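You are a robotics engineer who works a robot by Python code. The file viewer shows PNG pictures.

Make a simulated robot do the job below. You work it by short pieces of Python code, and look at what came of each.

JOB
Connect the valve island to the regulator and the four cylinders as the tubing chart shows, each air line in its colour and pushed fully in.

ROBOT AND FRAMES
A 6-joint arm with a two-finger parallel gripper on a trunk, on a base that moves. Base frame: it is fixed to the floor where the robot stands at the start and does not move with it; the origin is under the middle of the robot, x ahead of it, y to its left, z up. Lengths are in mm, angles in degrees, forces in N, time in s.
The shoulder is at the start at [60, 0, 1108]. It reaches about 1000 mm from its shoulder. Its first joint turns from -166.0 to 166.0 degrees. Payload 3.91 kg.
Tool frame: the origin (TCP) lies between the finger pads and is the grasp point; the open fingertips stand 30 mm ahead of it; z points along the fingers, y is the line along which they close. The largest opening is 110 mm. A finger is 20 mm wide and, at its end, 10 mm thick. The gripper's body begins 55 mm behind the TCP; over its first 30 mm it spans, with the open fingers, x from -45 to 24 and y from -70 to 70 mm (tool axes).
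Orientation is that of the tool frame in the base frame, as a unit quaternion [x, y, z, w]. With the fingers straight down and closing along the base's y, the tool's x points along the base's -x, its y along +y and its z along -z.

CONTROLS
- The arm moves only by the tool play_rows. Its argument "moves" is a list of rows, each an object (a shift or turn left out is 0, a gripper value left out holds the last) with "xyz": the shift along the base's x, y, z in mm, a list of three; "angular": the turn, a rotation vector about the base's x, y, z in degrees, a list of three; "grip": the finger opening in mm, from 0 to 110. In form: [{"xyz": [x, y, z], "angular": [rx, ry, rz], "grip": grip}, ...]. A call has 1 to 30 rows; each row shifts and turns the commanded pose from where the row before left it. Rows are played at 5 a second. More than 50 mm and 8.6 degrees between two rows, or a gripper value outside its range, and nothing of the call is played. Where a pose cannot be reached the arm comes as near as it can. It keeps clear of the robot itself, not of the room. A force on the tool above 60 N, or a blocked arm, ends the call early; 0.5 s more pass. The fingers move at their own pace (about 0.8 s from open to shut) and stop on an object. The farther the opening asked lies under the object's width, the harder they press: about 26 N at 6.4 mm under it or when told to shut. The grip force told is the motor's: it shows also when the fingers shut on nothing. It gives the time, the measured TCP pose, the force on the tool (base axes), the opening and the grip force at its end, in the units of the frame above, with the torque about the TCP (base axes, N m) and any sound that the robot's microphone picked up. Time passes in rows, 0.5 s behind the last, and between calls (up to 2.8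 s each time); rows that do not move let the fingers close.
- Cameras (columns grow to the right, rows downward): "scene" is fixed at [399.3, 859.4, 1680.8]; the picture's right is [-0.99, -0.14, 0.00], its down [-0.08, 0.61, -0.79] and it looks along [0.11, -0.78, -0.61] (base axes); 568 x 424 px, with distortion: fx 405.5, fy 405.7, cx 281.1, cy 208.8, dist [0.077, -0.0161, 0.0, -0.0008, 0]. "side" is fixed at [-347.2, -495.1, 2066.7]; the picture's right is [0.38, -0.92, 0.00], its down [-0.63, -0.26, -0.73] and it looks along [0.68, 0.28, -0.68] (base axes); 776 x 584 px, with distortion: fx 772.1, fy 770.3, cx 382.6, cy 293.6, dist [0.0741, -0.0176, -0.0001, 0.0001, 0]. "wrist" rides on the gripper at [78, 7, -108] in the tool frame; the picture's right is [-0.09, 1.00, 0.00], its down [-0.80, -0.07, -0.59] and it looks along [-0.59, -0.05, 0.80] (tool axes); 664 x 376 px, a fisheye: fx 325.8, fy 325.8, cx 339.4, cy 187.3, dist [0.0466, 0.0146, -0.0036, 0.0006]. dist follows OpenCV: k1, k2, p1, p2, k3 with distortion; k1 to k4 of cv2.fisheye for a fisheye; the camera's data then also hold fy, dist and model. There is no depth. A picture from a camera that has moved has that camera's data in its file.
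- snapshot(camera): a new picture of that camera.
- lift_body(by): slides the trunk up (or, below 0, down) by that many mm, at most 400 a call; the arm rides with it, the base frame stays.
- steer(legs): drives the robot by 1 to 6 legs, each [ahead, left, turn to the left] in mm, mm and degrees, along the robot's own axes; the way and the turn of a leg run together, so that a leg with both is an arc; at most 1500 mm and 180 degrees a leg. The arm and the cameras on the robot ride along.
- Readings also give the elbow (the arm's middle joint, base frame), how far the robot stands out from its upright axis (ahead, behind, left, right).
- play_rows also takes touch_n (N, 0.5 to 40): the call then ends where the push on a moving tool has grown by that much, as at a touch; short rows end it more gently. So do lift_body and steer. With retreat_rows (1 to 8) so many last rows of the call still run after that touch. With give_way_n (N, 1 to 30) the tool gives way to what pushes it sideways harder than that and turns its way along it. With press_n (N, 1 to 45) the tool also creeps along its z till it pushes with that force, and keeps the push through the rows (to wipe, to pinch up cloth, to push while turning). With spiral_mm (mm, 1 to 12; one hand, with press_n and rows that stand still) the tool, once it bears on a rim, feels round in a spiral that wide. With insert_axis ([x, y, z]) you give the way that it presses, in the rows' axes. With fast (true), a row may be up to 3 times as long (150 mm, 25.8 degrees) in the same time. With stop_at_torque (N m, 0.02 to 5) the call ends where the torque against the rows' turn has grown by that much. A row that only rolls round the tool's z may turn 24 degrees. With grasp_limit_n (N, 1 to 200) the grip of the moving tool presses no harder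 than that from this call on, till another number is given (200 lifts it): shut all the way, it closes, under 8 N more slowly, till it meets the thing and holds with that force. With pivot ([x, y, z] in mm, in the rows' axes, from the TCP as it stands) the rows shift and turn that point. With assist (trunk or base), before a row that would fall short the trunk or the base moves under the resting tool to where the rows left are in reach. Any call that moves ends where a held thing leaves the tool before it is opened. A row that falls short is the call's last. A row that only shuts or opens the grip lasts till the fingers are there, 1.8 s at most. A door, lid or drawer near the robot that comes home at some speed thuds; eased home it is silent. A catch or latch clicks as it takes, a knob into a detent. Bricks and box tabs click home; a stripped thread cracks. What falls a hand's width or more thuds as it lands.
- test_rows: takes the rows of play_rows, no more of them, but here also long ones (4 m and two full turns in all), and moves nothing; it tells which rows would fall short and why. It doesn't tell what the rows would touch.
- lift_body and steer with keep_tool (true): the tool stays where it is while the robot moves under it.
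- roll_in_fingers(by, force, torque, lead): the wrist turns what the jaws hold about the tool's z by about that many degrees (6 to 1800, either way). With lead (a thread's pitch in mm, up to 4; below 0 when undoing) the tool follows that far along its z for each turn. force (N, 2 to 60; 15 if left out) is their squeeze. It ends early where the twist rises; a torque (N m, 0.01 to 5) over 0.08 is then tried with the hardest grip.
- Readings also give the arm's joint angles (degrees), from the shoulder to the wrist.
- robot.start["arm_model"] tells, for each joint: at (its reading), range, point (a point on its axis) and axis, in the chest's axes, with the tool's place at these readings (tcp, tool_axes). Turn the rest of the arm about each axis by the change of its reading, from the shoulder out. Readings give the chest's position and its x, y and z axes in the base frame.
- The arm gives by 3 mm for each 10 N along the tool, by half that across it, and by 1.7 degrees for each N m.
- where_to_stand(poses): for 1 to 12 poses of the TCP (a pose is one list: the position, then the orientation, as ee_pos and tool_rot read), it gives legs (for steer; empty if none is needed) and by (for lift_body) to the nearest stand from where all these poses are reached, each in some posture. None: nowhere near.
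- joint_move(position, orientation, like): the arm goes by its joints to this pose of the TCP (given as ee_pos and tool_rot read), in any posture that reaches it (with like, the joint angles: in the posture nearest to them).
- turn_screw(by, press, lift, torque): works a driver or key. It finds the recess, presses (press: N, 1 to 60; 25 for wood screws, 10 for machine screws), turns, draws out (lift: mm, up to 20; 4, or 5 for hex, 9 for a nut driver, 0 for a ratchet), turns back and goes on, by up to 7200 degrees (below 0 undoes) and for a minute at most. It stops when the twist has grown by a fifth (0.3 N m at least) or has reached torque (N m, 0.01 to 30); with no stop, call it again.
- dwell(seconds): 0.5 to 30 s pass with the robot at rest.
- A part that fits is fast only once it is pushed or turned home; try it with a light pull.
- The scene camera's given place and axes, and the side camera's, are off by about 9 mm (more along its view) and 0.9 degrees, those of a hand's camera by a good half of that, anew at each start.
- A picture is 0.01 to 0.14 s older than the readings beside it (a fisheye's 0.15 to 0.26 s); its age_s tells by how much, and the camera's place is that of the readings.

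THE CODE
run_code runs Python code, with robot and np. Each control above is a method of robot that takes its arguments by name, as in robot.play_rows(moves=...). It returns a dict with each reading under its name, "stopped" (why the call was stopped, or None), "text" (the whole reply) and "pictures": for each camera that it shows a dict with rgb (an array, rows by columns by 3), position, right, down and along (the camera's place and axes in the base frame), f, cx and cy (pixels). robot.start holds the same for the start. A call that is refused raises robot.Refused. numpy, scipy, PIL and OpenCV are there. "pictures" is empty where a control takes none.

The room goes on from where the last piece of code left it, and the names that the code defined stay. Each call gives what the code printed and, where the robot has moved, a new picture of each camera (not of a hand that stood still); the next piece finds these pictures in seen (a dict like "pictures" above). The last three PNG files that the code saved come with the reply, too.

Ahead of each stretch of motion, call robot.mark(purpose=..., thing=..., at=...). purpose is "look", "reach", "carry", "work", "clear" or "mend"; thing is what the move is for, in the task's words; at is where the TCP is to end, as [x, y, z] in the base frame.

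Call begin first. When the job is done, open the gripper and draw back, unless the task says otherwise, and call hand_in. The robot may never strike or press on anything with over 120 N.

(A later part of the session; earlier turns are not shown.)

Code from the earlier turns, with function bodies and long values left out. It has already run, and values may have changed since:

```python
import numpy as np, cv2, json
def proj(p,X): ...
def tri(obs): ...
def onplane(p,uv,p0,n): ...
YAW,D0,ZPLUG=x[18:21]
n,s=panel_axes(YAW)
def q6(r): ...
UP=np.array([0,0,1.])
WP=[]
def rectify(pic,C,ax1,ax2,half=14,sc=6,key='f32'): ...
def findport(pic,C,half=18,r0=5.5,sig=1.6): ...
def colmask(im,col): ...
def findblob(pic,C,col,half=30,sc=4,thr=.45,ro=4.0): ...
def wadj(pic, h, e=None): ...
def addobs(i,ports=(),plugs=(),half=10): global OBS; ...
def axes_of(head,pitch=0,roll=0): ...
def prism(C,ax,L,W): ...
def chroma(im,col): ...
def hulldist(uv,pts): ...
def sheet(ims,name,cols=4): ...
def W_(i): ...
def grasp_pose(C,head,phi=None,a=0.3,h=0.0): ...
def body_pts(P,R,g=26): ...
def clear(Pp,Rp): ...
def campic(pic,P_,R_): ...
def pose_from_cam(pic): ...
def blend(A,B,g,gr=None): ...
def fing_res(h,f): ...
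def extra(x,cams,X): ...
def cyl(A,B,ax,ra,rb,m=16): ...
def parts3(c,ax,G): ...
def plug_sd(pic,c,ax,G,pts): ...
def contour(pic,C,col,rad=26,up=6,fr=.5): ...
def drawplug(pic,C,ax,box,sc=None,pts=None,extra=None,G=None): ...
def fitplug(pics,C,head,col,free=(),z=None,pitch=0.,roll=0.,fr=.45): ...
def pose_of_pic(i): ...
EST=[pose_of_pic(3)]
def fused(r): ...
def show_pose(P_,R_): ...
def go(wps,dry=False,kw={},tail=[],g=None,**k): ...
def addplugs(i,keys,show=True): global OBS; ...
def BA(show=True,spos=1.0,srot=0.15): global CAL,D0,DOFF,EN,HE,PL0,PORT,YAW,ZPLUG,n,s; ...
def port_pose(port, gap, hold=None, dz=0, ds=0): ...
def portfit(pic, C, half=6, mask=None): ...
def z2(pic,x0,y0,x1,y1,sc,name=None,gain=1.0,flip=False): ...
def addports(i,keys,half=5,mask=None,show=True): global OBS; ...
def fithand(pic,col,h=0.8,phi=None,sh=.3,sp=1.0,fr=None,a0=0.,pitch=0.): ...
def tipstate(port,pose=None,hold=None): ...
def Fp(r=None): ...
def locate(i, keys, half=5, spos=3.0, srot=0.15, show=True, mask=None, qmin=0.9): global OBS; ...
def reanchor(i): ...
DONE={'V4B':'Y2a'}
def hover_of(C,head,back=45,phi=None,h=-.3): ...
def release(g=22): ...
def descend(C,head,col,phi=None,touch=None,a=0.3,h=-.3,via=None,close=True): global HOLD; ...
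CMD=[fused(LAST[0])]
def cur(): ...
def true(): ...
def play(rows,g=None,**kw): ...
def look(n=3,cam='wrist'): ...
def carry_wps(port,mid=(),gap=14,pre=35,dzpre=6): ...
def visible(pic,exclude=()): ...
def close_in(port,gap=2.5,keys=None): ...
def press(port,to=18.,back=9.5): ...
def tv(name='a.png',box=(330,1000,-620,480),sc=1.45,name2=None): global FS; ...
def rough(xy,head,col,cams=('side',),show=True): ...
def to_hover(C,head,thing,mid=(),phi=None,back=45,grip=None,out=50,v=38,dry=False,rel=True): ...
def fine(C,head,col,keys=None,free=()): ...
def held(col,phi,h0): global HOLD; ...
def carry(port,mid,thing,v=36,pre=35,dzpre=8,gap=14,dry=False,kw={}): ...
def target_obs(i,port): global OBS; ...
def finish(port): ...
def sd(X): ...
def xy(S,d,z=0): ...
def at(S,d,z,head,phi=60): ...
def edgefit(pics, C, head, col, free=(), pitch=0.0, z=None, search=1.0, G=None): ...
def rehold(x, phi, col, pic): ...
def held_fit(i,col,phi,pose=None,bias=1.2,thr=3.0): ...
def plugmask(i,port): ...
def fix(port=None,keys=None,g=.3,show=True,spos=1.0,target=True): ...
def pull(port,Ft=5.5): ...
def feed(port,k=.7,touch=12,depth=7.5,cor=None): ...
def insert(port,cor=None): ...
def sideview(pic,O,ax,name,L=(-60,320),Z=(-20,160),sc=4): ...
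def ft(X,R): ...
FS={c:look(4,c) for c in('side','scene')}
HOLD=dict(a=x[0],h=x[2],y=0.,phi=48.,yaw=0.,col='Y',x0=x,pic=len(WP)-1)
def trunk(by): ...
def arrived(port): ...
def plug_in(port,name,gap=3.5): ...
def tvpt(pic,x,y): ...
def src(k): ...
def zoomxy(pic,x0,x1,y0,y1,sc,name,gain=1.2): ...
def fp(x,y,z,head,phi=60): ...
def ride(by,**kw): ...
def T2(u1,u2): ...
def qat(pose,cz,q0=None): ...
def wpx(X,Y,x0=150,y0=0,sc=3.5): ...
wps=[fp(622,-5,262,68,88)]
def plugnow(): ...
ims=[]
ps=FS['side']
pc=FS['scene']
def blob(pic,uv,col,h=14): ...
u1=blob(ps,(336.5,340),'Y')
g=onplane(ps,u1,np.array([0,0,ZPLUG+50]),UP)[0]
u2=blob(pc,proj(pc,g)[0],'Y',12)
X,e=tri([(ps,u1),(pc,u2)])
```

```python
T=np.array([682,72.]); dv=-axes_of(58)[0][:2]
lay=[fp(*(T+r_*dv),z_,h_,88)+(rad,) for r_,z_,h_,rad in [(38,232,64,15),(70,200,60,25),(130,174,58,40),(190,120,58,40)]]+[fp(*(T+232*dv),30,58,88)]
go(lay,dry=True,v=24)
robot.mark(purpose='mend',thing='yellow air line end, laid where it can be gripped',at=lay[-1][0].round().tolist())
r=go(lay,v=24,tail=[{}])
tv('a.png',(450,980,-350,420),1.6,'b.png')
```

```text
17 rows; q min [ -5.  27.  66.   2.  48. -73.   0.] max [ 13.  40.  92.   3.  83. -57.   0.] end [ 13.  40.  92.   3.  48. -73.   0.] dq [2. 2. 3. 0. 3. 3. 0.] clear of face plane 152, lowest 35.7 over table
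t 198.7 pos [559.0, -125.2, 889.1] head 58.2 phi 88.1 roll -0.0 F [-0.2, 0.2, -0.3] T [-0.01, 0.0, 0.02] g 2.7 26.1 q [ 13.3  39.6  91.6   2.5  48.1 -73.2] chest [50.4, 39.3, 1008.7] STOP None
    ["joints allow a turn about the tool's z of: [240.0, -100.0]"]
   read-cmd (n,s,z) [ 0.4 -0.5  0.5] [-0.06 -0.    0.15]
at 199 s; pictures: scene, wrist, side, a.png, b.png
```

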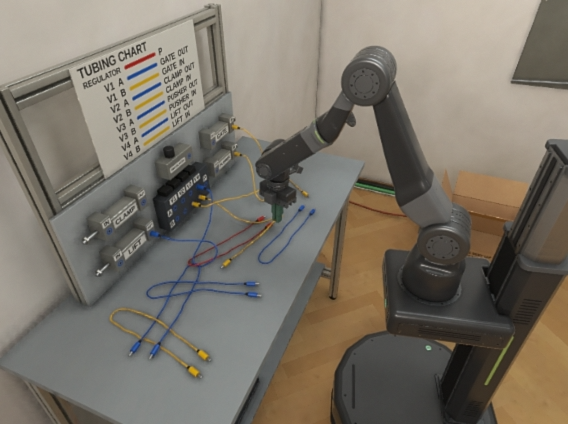

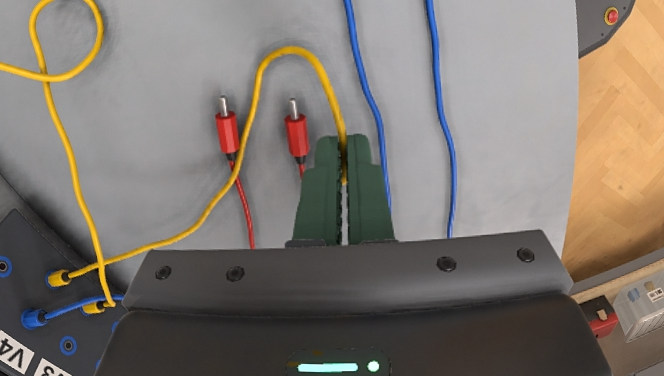

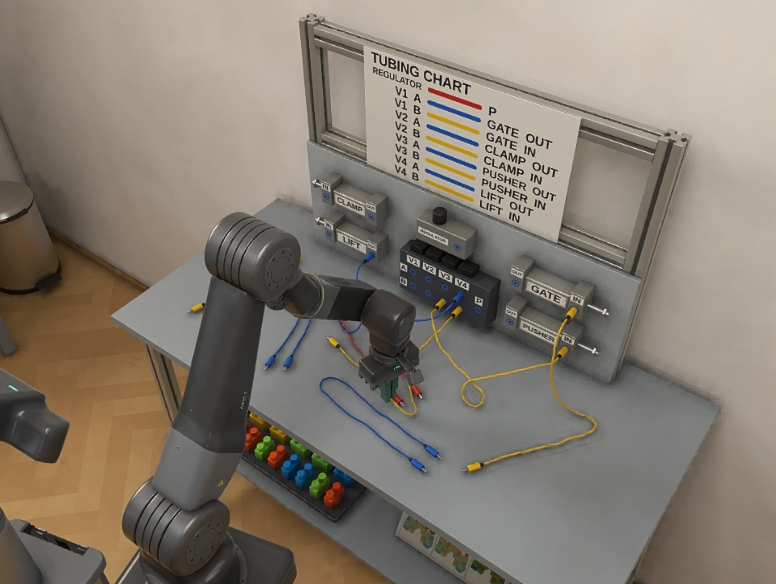

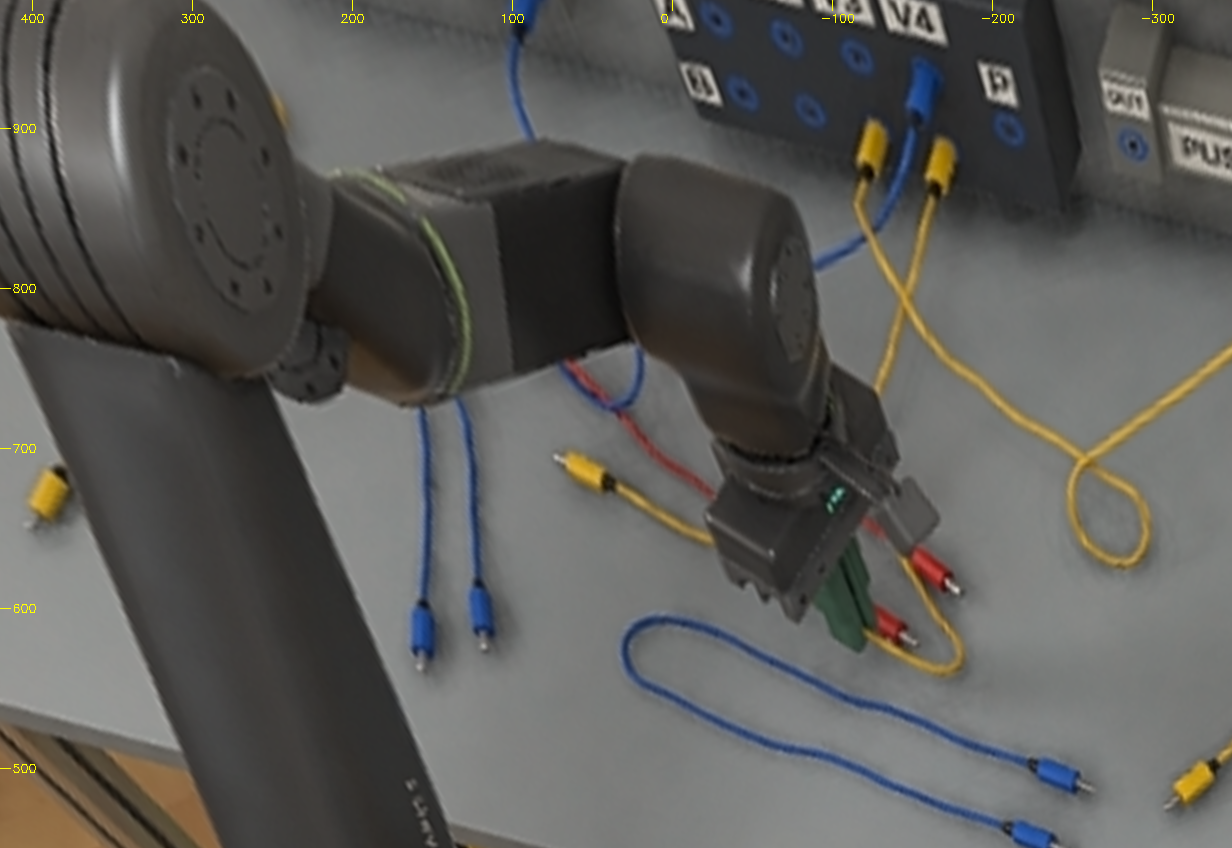

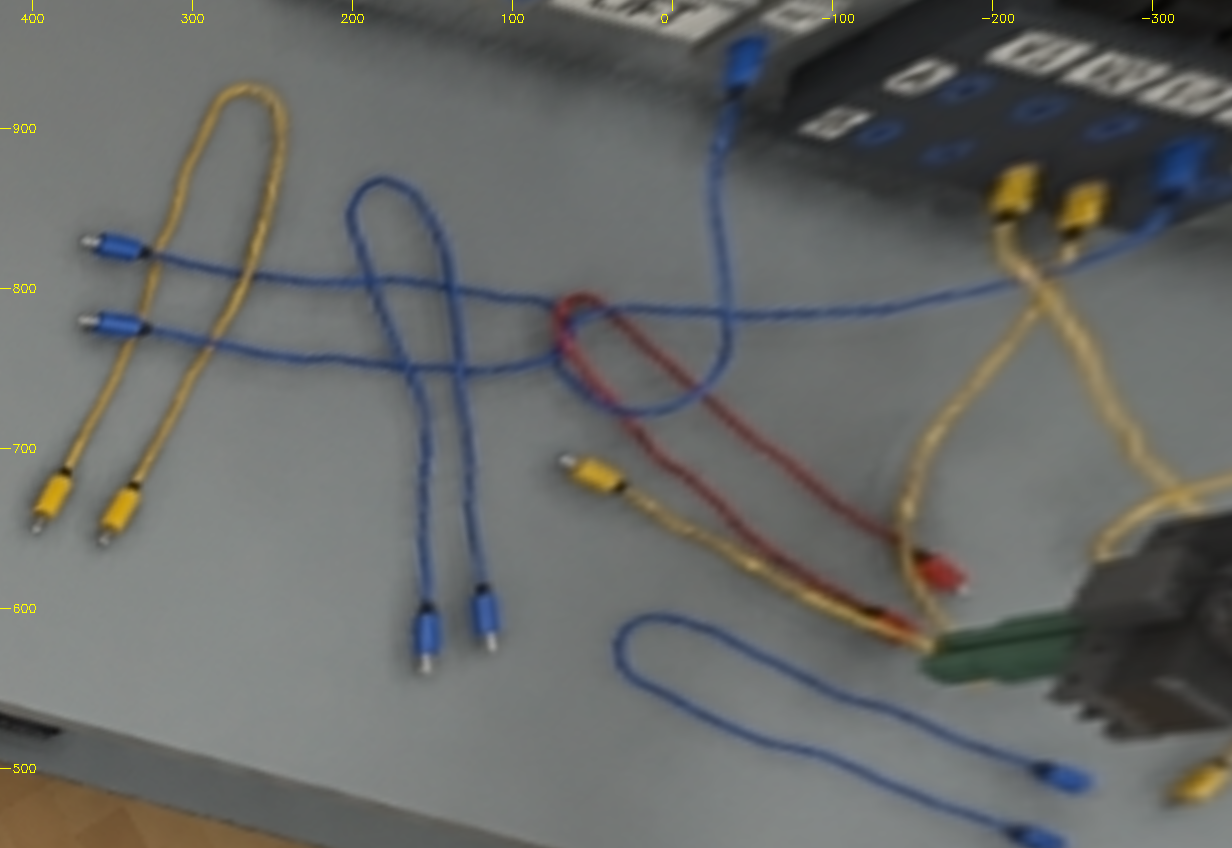

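```python
f=rough((685,53),62,'Y'); C=f['C']; hd=f['head']
w=to_hover(C,hd,'yellow air line end for LIFT IN',phi=60,out=35,v=34)
f=fine(C,hd,'Y')
tv('b.png',(450,980,-350,420),1.2)
```

```text
rough [681.5  50.4 828.6] 62.1 0.47
8 rows; q min [  7.  36.  79.   2.  48. -92.   0.] max [ 13.  45.  92.  37.  53. -73.   0.] end [  7.  45.  79.  37.  50. -92.   0.] dq [1. 3. 2. 7. 3. 4. 0.] clear of face plane 148, lowest 35.7 over table
released 21.9 [ 0.  -0.1 -0.2]
t 201.2 pos [662.9, 19.6, 892.5] head 62.0 phi 59.9 roll 0.2 F [-0.4, 0.0, -0.1] T [0.01, 0.04, -0.01] g 21.8 0.0 q [  6.8  44.8  79.8  37.5  50.2 -92. ] chest [50.7, 39.5, 1008.7] STOP None
    ["joints allow a turn about the tool's z of: [260.0, -80.0]"]
   read-cmd (n,s,z) [-1.7 -1.7 -0.8] [ 0.18  0.09 -0.14]
pic 53
  V1A ds -1.47 dz -2.52 q 0.97;  V1B ds -1.54 dz -2.62 q 0.97;
  e [0.44 0.82 1.68] [-0.01 -0.16 -0.09] rms 0.16 pos [663.7  18.2 894.5] head 61.9 phi 59.8 roll -0.0
fine [682.1  47.2  60.3] rms 0.30 moved [ 0.6 -3.2  0. ]
at 201 s; pictures: scene, wrist, side, a.png, b.png
```

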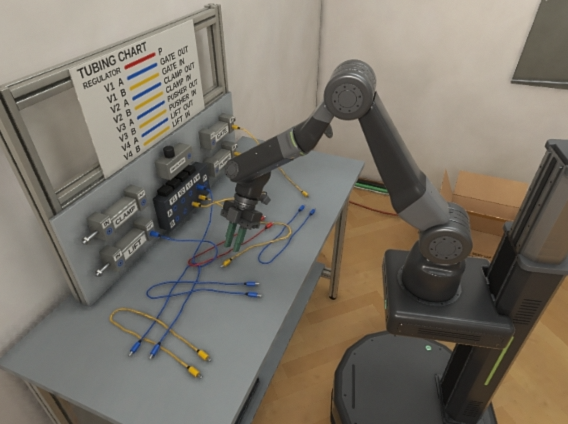

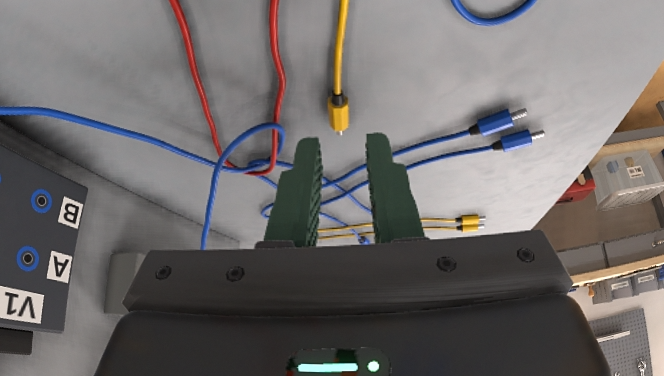

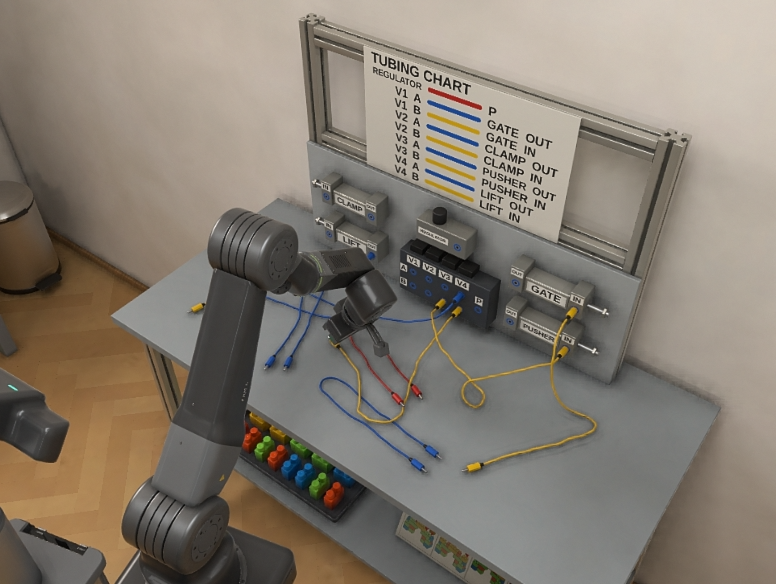

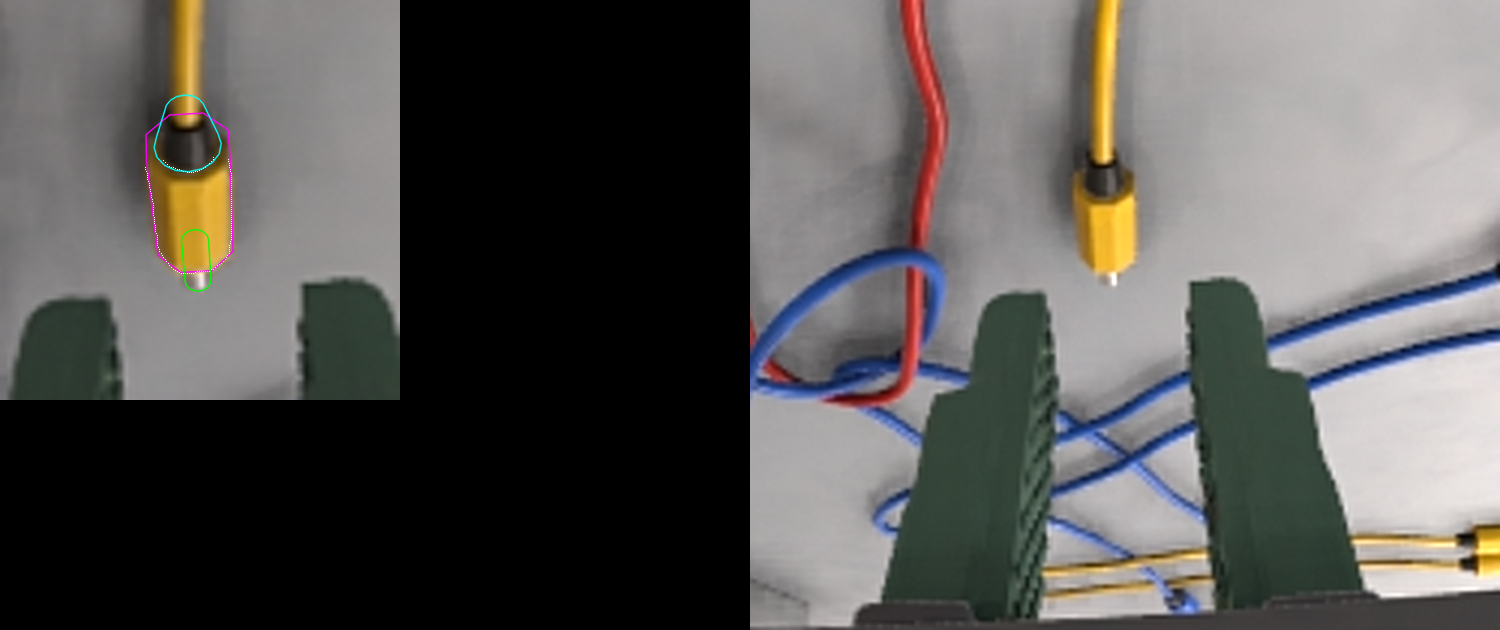

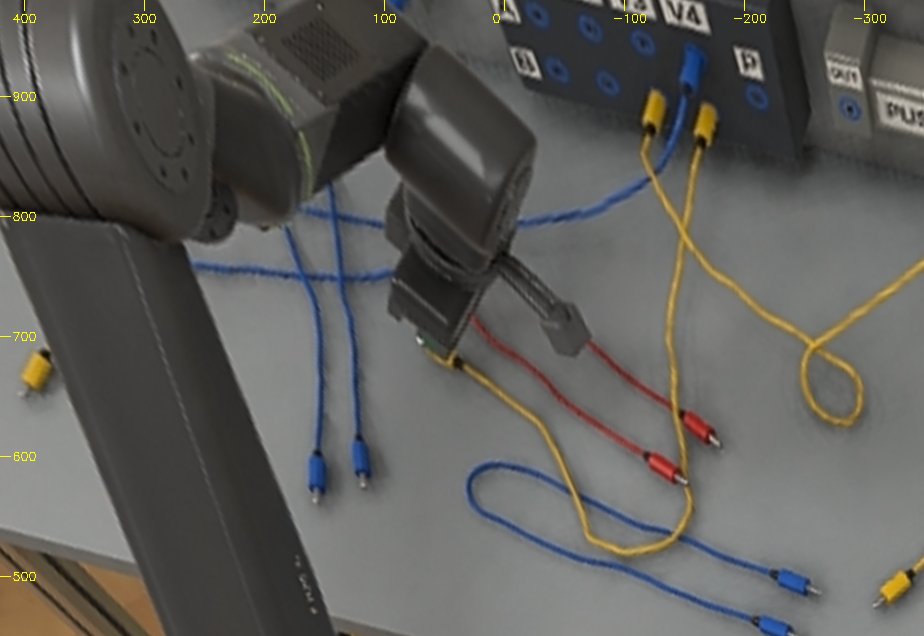

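```python
print(cur()[0]-true()[0])
CMD[0]=blend(CMD[0],EST[0],.4)
r=descend(f['C'],f['head'],'Y',phi=60,a=-1.0,h=0)
print(HOLD)
```

```text
[ 0.13646505 -0.19331833 -1.08771551]
t 203.2 pos [673.5, 33.3, 853.0] head 60.2 phi 60.2 roll 0.0 F [-1.3, -0.4, -0.4] T [0.04, -0.02, 0.0] g 11.8 26.1 q [  5.   49.2  79.1  39.2  45.4 -91.7] chest [50.8, 39.6, 1008.7] STOP None
    ['mean force: [0.24, 0.4, 0.1]', "joints allow a turn about the tool's z of: [260.0, -80.0]"]
   read-cmd (n,s,z) [-0.6  0.2 -1.6] [-0.2   0.14 -0.04]
pic 54
h by plan 0.0 by pose 0.7 ['V1B']
in hand: a 1.64 y -0.01 h 0.71 yaw 0.4 pitch 0.1  rms 0.25 n 228
{'a': np.float64(1.6394799424716502), 'h': np.float64(0.7125635183595718), 'y': 0.0, 'phi': 60, 'yaw': 0.0, 'col': 'Y', 'x0': array([ 1.63947994, -0.00612904,  0.71256352,  0.41746954,  0.12634415]), 'pic': 54}
at 203 s; pictures: scene, wrist, side, a.png
```

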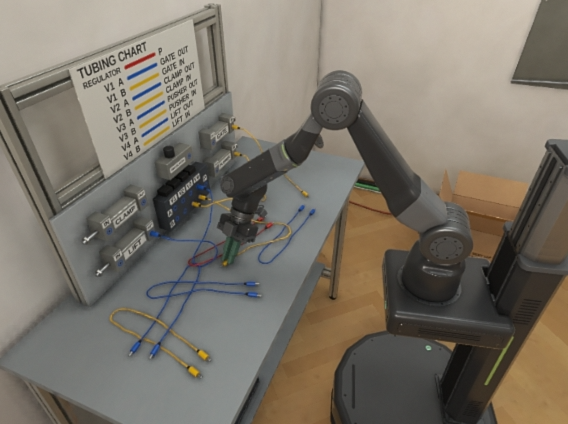

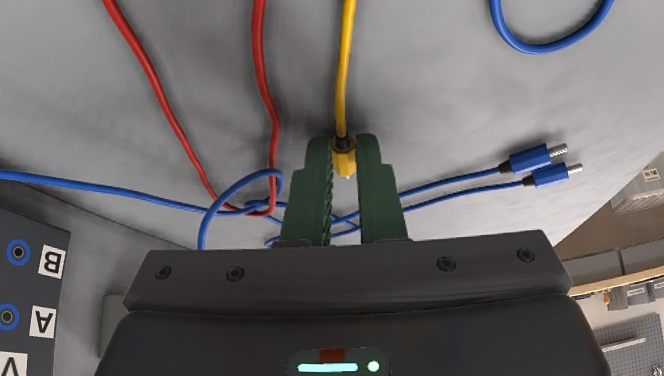

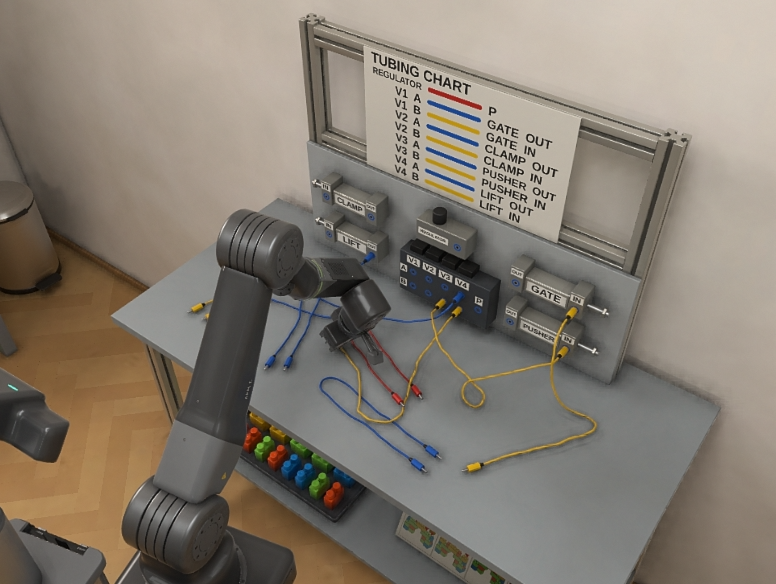

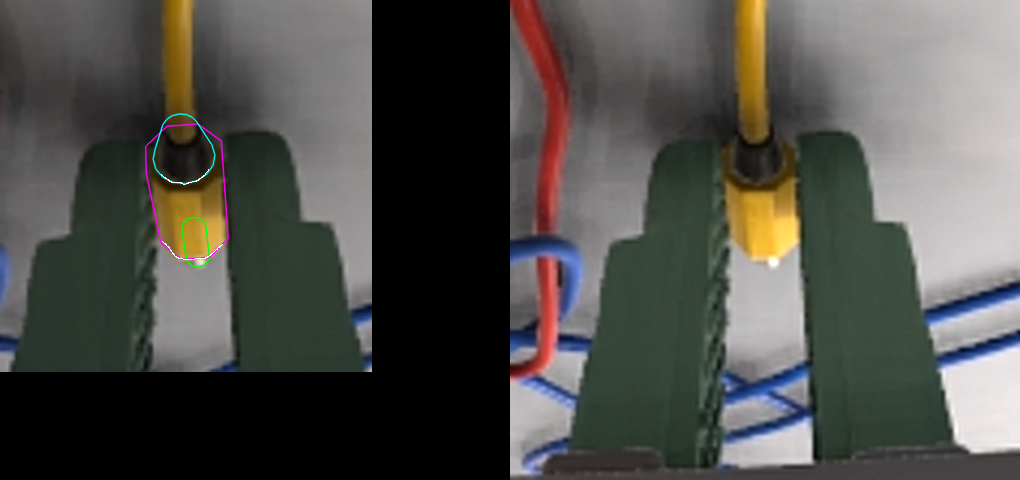

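```python
print(sd(f['C']))
mid=[at(-60,200,70,58)+(40,),at(-75,170,235,35)+(70,),at(-215,130,175,-5)+(60,)]
carry('LI',mid,'yellow air line end',dry=True,v=32,pre=40,dzpre=12)
w=carry('LI',mid,'yellow air line end',v=32,pre=40,dzpre=12)
tv('b.png',(450,980,-350,420),1.2)
```

```text
[-61. 205.]
18 rows; q min [-21.  31.  49. -24.  42. -92.   0.] max [ 5. 61. 79. 40. 52. 50.  0.] end [-19.  61.  49. -23.  47.  47.   0.] dq [ 4.  4.  6.  8.  3. 16.  0.] clear of face plane 31, lowest 0.7 over table
18 rows; q min [-21.  31.  49. -24.  42. -92.   0.] max [ 5. 61. 79. 40. 52. 50.  0.] end [-19.  61.  49. -23.  47.  47.   0.] dq [ 4.  4.  6.  8.  3. 16.  0.] clear of face plane 31, lowest 0.7 over table
t 208.1 pos [875.0, 184.7, 936.1] head -15.0 phi 60.1 roll -0.1 F [-0.2, -0.8, 1.2] T [0.02, 0.06, -0.02] g 11.2 26.3 q [-19.4  61.2  48.2 -22.7  47.4  46.5] chest [50.2, 40.3, 1007.9] STOP None
    ["joints allow a turn about the tool's z of: [120.0, -210.0]"]
   read-cmd (n,s,z) [ 1.3 -0.4 -3.1] [-0.13  0.09 -0.13]
pic 55
in hand: a 1.12 y 0.12 h 0.70 yaw 0.3 pitch 2.2  rms 0.33 n 131
  V1A ds 1.91 dz -2.04 q 0.88;  V2A ds 2.34 dz -2.13 q 0.85;  V1B ds 1.83 dz -2.47 q 0.88;  V2B ds 2.26 dz -2.53 q 0.85;  LI ds -0.32 dz -1.54 q 0.97;
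  e [0.4  0.26 1.02] [-0.03 -0.07 -0.02] rms 0.14 pos [875.1 184.3 937.9] head -15.0 phi 60.0 roll -0.1
  tip in/right/up [-12.5   0.1  -1.3]  commanded [-13.4  -0.   -0.8]
  ring residual ds -0.02 dz -0.06 q 0.98
at 209 s; pictures: scene, wrist, side, a.png, b.png
```

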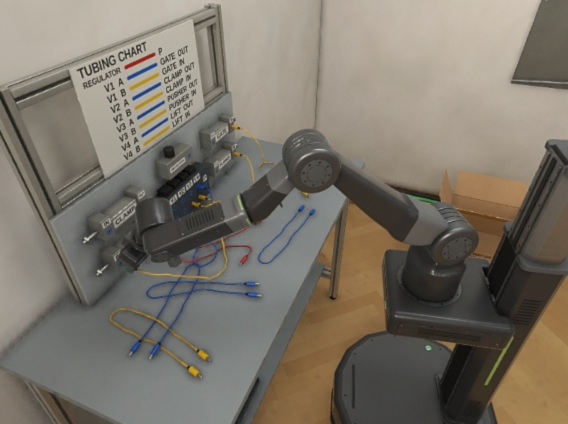

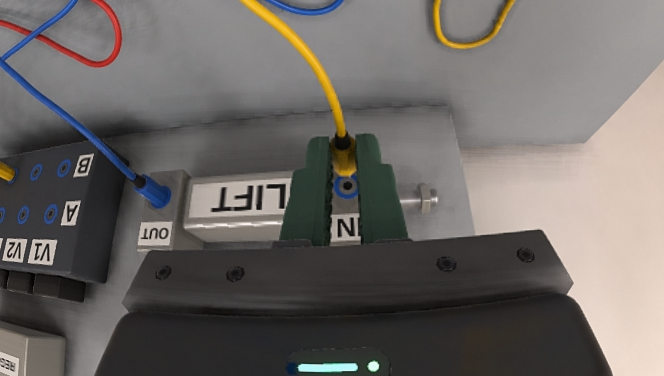

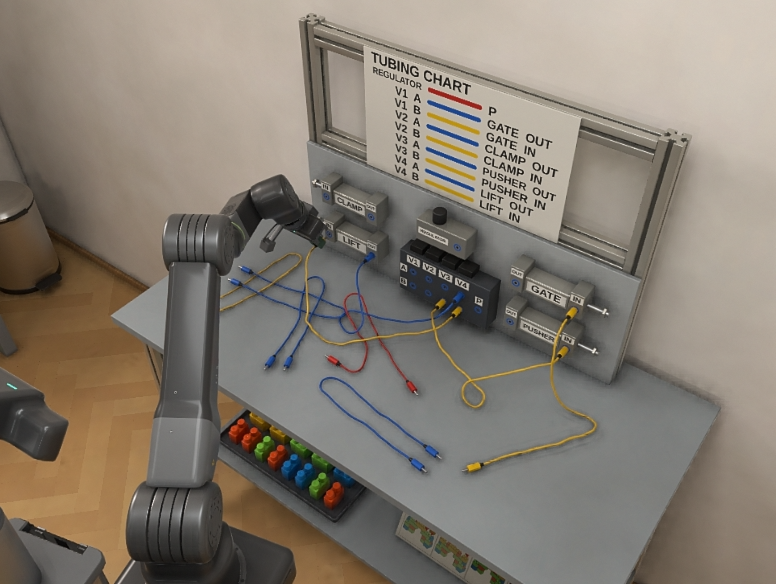

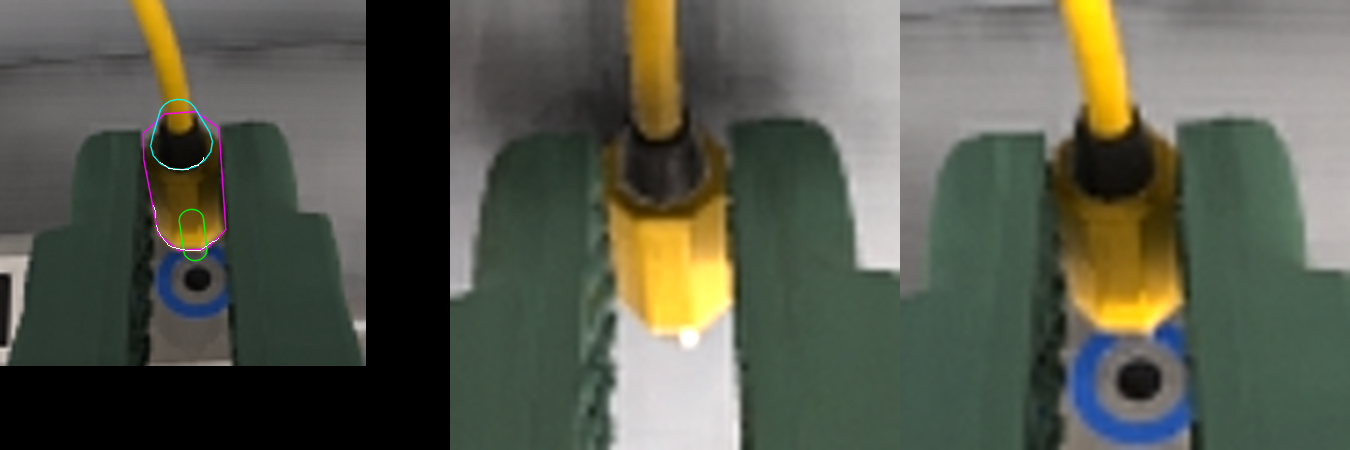

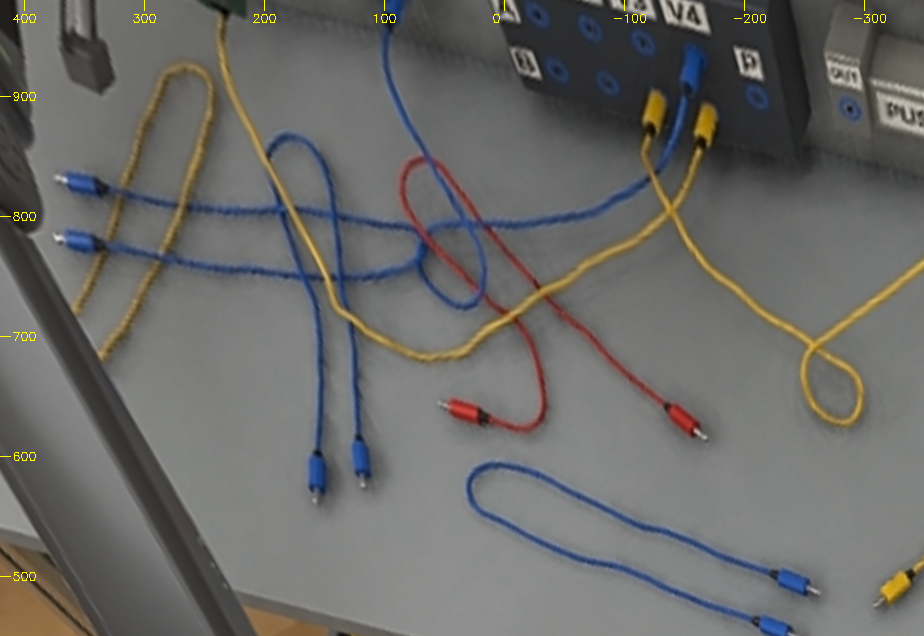

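```python
w=look(8); 
x0,_=fithand(WP[HOLD['pic']],'Y',h=HOLD['h'],phi=60,a0=HOLD['a'],sp=8,sh=.1)
x1,im=fithand(w,'Y',h=HOLD['h'],phi=60,a0=HOLD['a'],sp=8,sh=.1)
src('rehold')
sheet([z2(WP[HOLD['pic']],315,120,375,200,10,None,1.3),z2(w,315,120,375,200,10,None,1.6),im],'a.png',3)
ps=look(10,'side'); z2(ps,290,215,350,265,14,'b.png',1.4);
```

```text
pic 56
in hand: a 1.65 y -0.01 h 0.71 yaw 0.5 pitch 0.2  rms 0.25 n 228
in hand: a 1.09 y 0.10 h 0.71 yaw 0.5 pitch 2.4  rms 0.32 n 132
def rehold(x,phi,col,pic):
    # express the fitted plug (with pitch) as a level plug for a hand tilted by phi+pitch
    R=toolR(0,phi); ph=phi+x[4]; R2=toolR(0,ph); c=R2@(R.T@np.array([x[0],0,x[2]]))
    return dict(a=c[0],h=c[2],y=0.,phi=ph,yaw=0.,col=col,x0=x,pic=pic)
at 209 s; pictures: a.png, b.png
```

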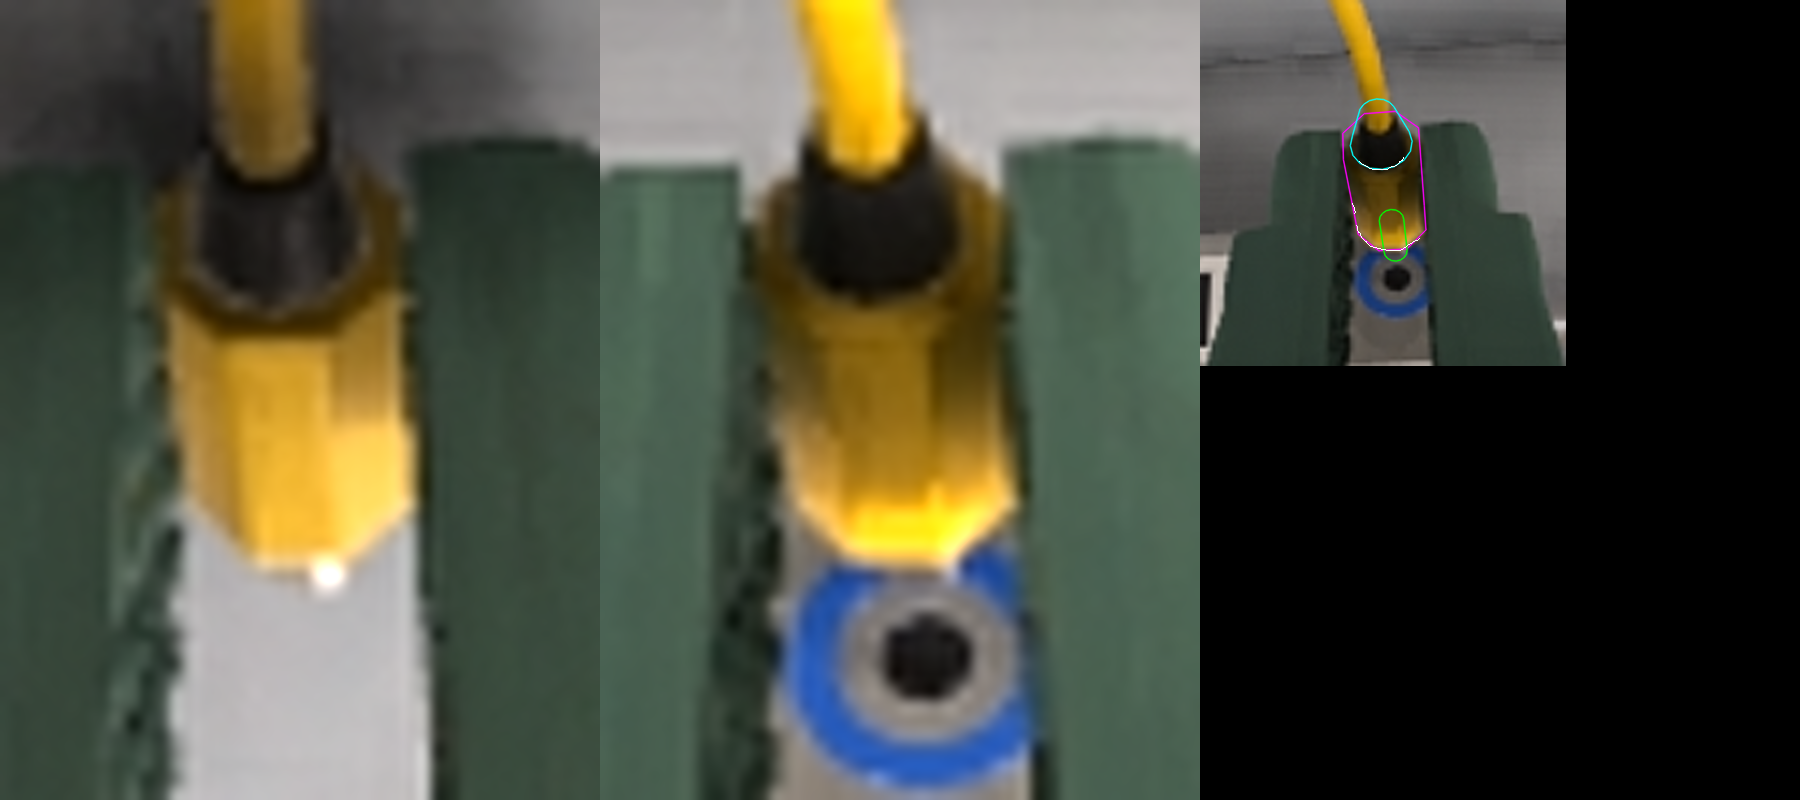

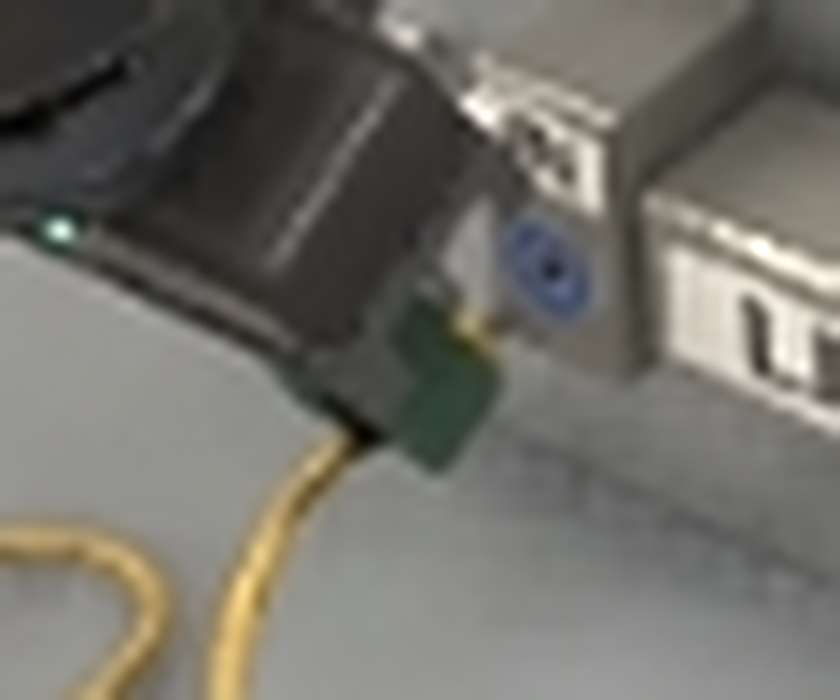

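```python
HOLD.update(a=1.4,h=0.7)
ok=plug_in('LI','Y2b'); print(ok,DONE)
```

```text
t 210.3 pos [884.2, 183.0, 940.7] head -15.0 phi 60.1 roll -0.1 F [0.5, 0.2, -0.1] T [-0.01, -0.01, -0.03] g 11.2 26.2 q [-18.9  62.2  45.5 -22.   48.8  45.1] chest [50.3, 40.3, 1007.9] STOP None
    ["joints allow a turn about the tool's z of: [120.0, -210.0]"]
   read-cmd (n,s,z) [-0.1 -1.1  1.5] [-0.13  0.09 -0.13]
pic 57
  V1A ds 0.28 dz 0.02 q 0.87;  V2A ds 0.55 dz -0.00 q 0.86;  V1B ds 0.15 dz -0.33 q 0.88;  V2B ds 0.60 dz -0.42 q 0.85;  LI ds -1.41 dz 0.37 q 0.99;
  e [-0.14  1.12 -0.22] [-0.03  0.03 -0.07] rms 0.14 pos [883.7 181.6 940.1] head -15.1 phi 60.1 roll -0.1
  tip in/right/up [-3.8  0.6  0.9]  commanded [-3.5 -0.2  0.3]
  ring residual ds -0.04 dz 0.02 q 0.99
t 211.6 pos [891.1, 182.1, 939.7] head -15.0 phi 60.6 roll -0.2 F [-10.2, 2.6, -1.1] T [0.1, 0.28, 0.02] g 11.2 26.3 q [-18.5  63.6  42.4 -20.6  50.8  43.4] chest [51.4, 41.8, 1007.2] STOP None
    ["joints allow a turn about the tool's z of: [130.0, -210.0]"]
   read-cmd (n,s,z) [-4.2 -1.4  0.8] [-0.03  0.65 -0.11]
  fed: tip [ 3.  -1.9  0. ] cmd [ 7.5 -0.6 -0.3] F [-10.5   0.1  -1.1]
t 212.9 pos [897.6, 178.7, 940.2] head -14.9 phi 61.1 roll -0.3 F [-20.2, 5.3, 1.3] T [0.07, 0.55, 0.03] g 11.3 25.5 q [-18.2  64.7  39.9 -19.6  52.5  42. ] chest [48.9, 41.2, 1007.6] STOP None
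    ["joints allow a turn about the tool's z of: [130.0, -210.0]", 'heard: snap']
   read-cmd (n,s,z) [-7.5  0.2  1.3] [ 0.01  1.13 -0.  ]
  pressed: tip [ 9.9 -0.3  0.2] cmd [18.  -0.6 -0.3] F [-20.9   0.1   1.3] ['heard: snap']
t 214.0 pos [895.2, 180.4, 938.8] head -14.6 phi 59.8 roll 0.2 F [3.4, 2.6, 1.6] T [0.06, -0.14, 0.11] g 11.2 25.7 q [-18.4  63.5  42.9 -20.9  49.3  43.3] chest [52.5, 40.9, 1008.3] STOP None
    ['mean force: [3.28, 3.78, 2.29]', "joints allow a turn about the tool's z of: [130.0, -210.0]"]
   read-cmd (n,s,z) [ 1.2 -0.8 -0.1] [ 0.21 -0.3   0.35]
pic 58
  no port seen
  tip in/right/up [ 7.8 -1.8 -0.2]  commanded [ 6.5 -0.6 -0.3]
  pulled: F [ 2.2 -4.5  2.3] []
CHECK
False {'V4B': 'Y2a', 'V4A': 'B3a', 'LO': 'B3b', 'PI': 'Y3a', 'V3B': 'Y3b', 'GI': 'Y4b'}
at 214 s; pictures: scene, wrist, side, a.png
```

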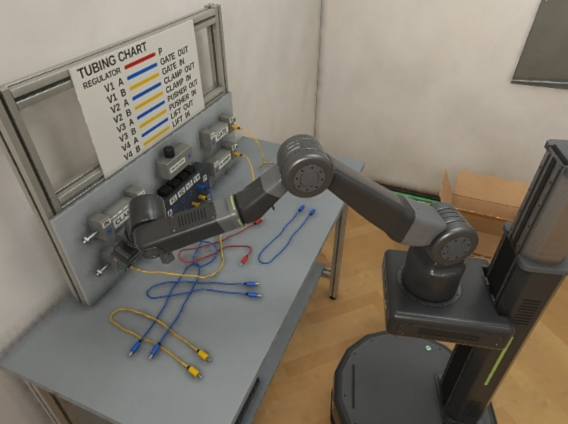

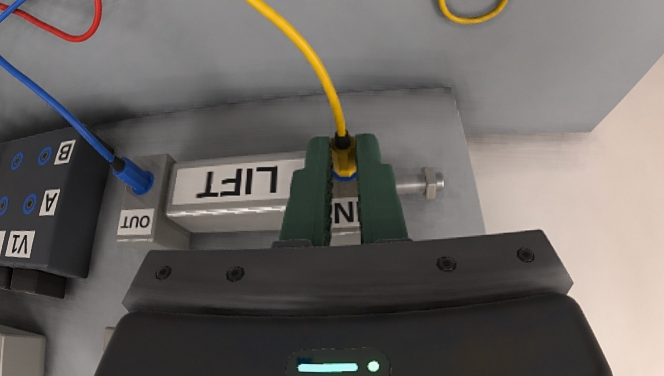

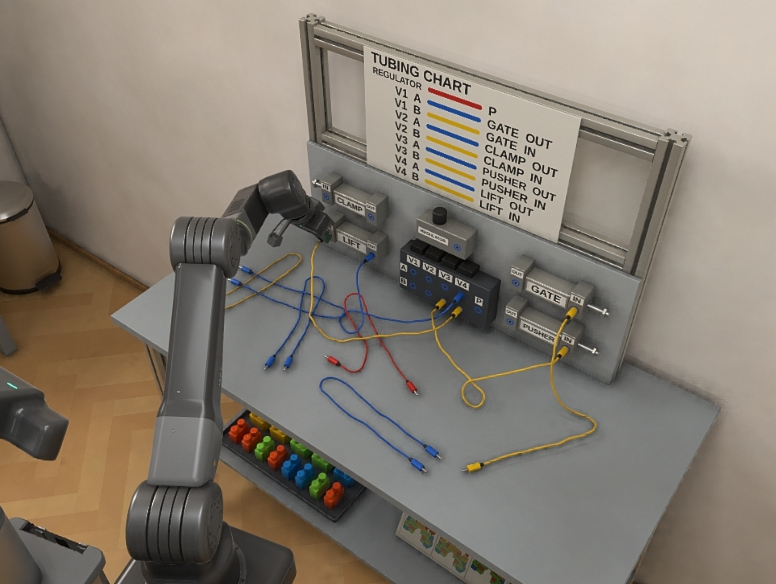

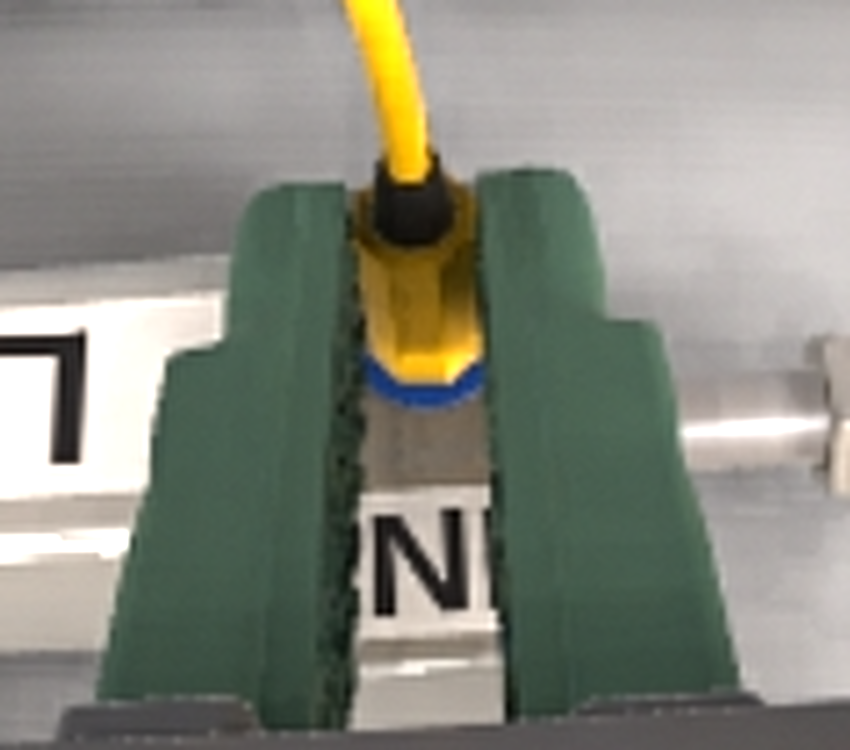

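```python
r=play([{'xyz':(-1.5*n+0.8*s*np.sign(Fp()[1])).tolist()},{},{},{}]); print(Fp())
w=look(); 
def ringgap(w):
    im=w['f32'][165:195,338:352]; y=colmask(im,'Y').mean(1); b=colmask(im,'B').mean(1)
    def edge(p):
        k=int(np.argmax(p)); t=(p[k]+p[-1])/2
        while k<len(p)-1 and p[k]>t: k+=1
        return k-1+(p[k-1]-t)/(p[k-1]-p[k])
    return round(float(edge(y)),1),round(float(edge(b)),1),round(float(edge(b)-edge(y)),1)
for i in (47,58,len(WP)-1): print(i,ringgap(WP[i]))
z2(w,260,100,430,250,5,'a.png',1.5);
```

```text
t 214.9 pos [895.0, 180.5, 938.8] head -14.5 phi 59.6 roll 0.2 F [9.2, 0.5, -0.8] T [0.05, -0.25, 0.12] g 11.2 26.3 q [-18.4  63.3  43.3 -21.3  49.   43.8] chest [52.9, 40.6, 1008.3] STOP None
    ['mean force: [8.88, 0.32, -0.34]', "joints allow a turn about the tool's z of: [130.0, -210.0]"]
   read-cmd (n,s,z) [ 2.5 -0.1 -0.1] [ 0.16 -0.44  0.45]
[ 8.5 -2.6 -0.3]
pic 59
47 (7.9, 13.8, 5.9)
58 (9.8, 15.8, 6.0)
59 (9.8, 15.8, 6.0)
at 215 s; pictures: scene, wrist, side, a.png
```

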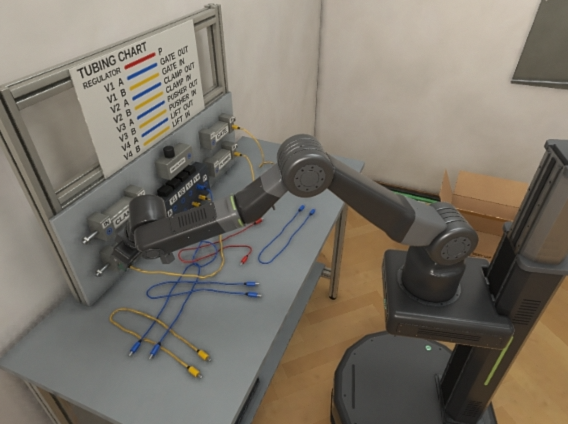

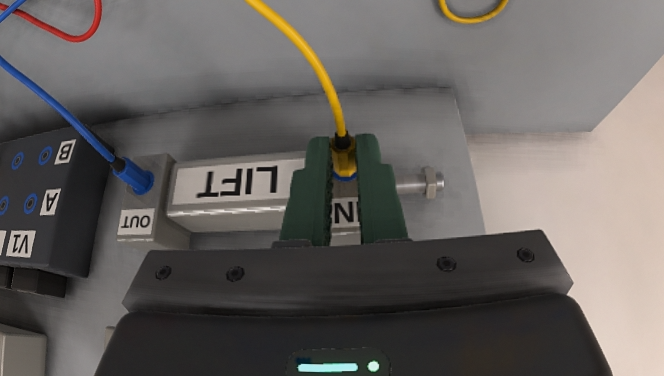

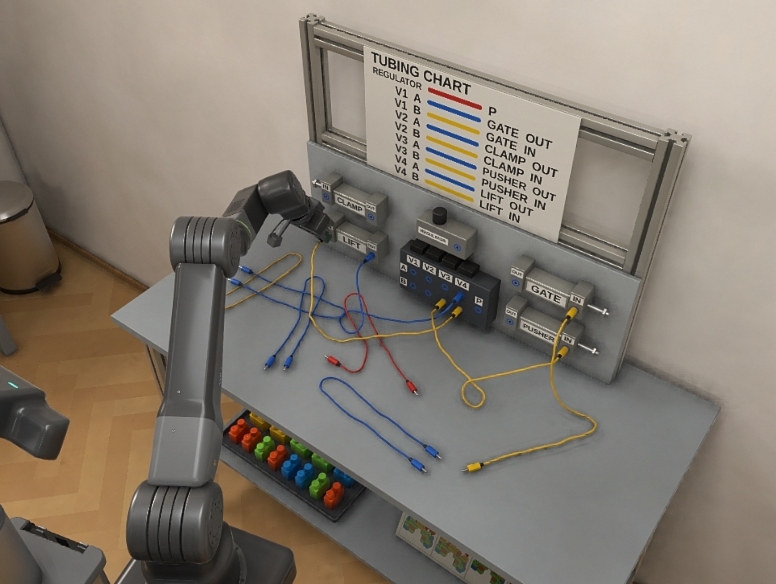

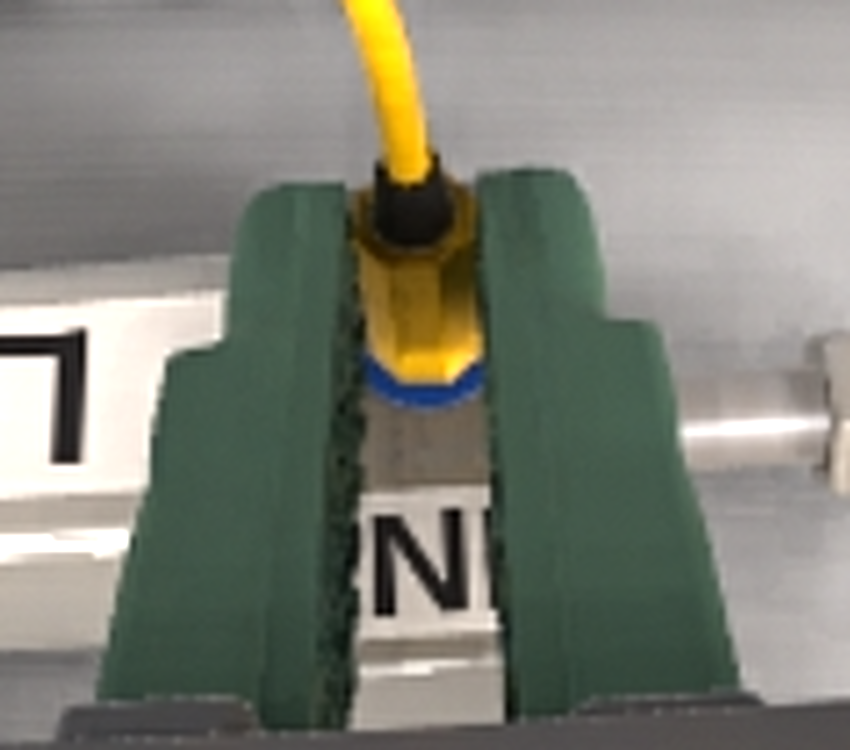

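```python
DONE['LI']='Y2b'
ps=look(16,'side'); pc=look(16,'scene')
z2(ps,225,240,385,380,9,'a.png',1.25)
z2(pc,105,265,235,385,10,'b.png',1.25)
z2(WP[51],400,90,640,240,6,'c.png',1.2);
```

```text
at 215 s; pictures: a.png, b.png, c.png
```

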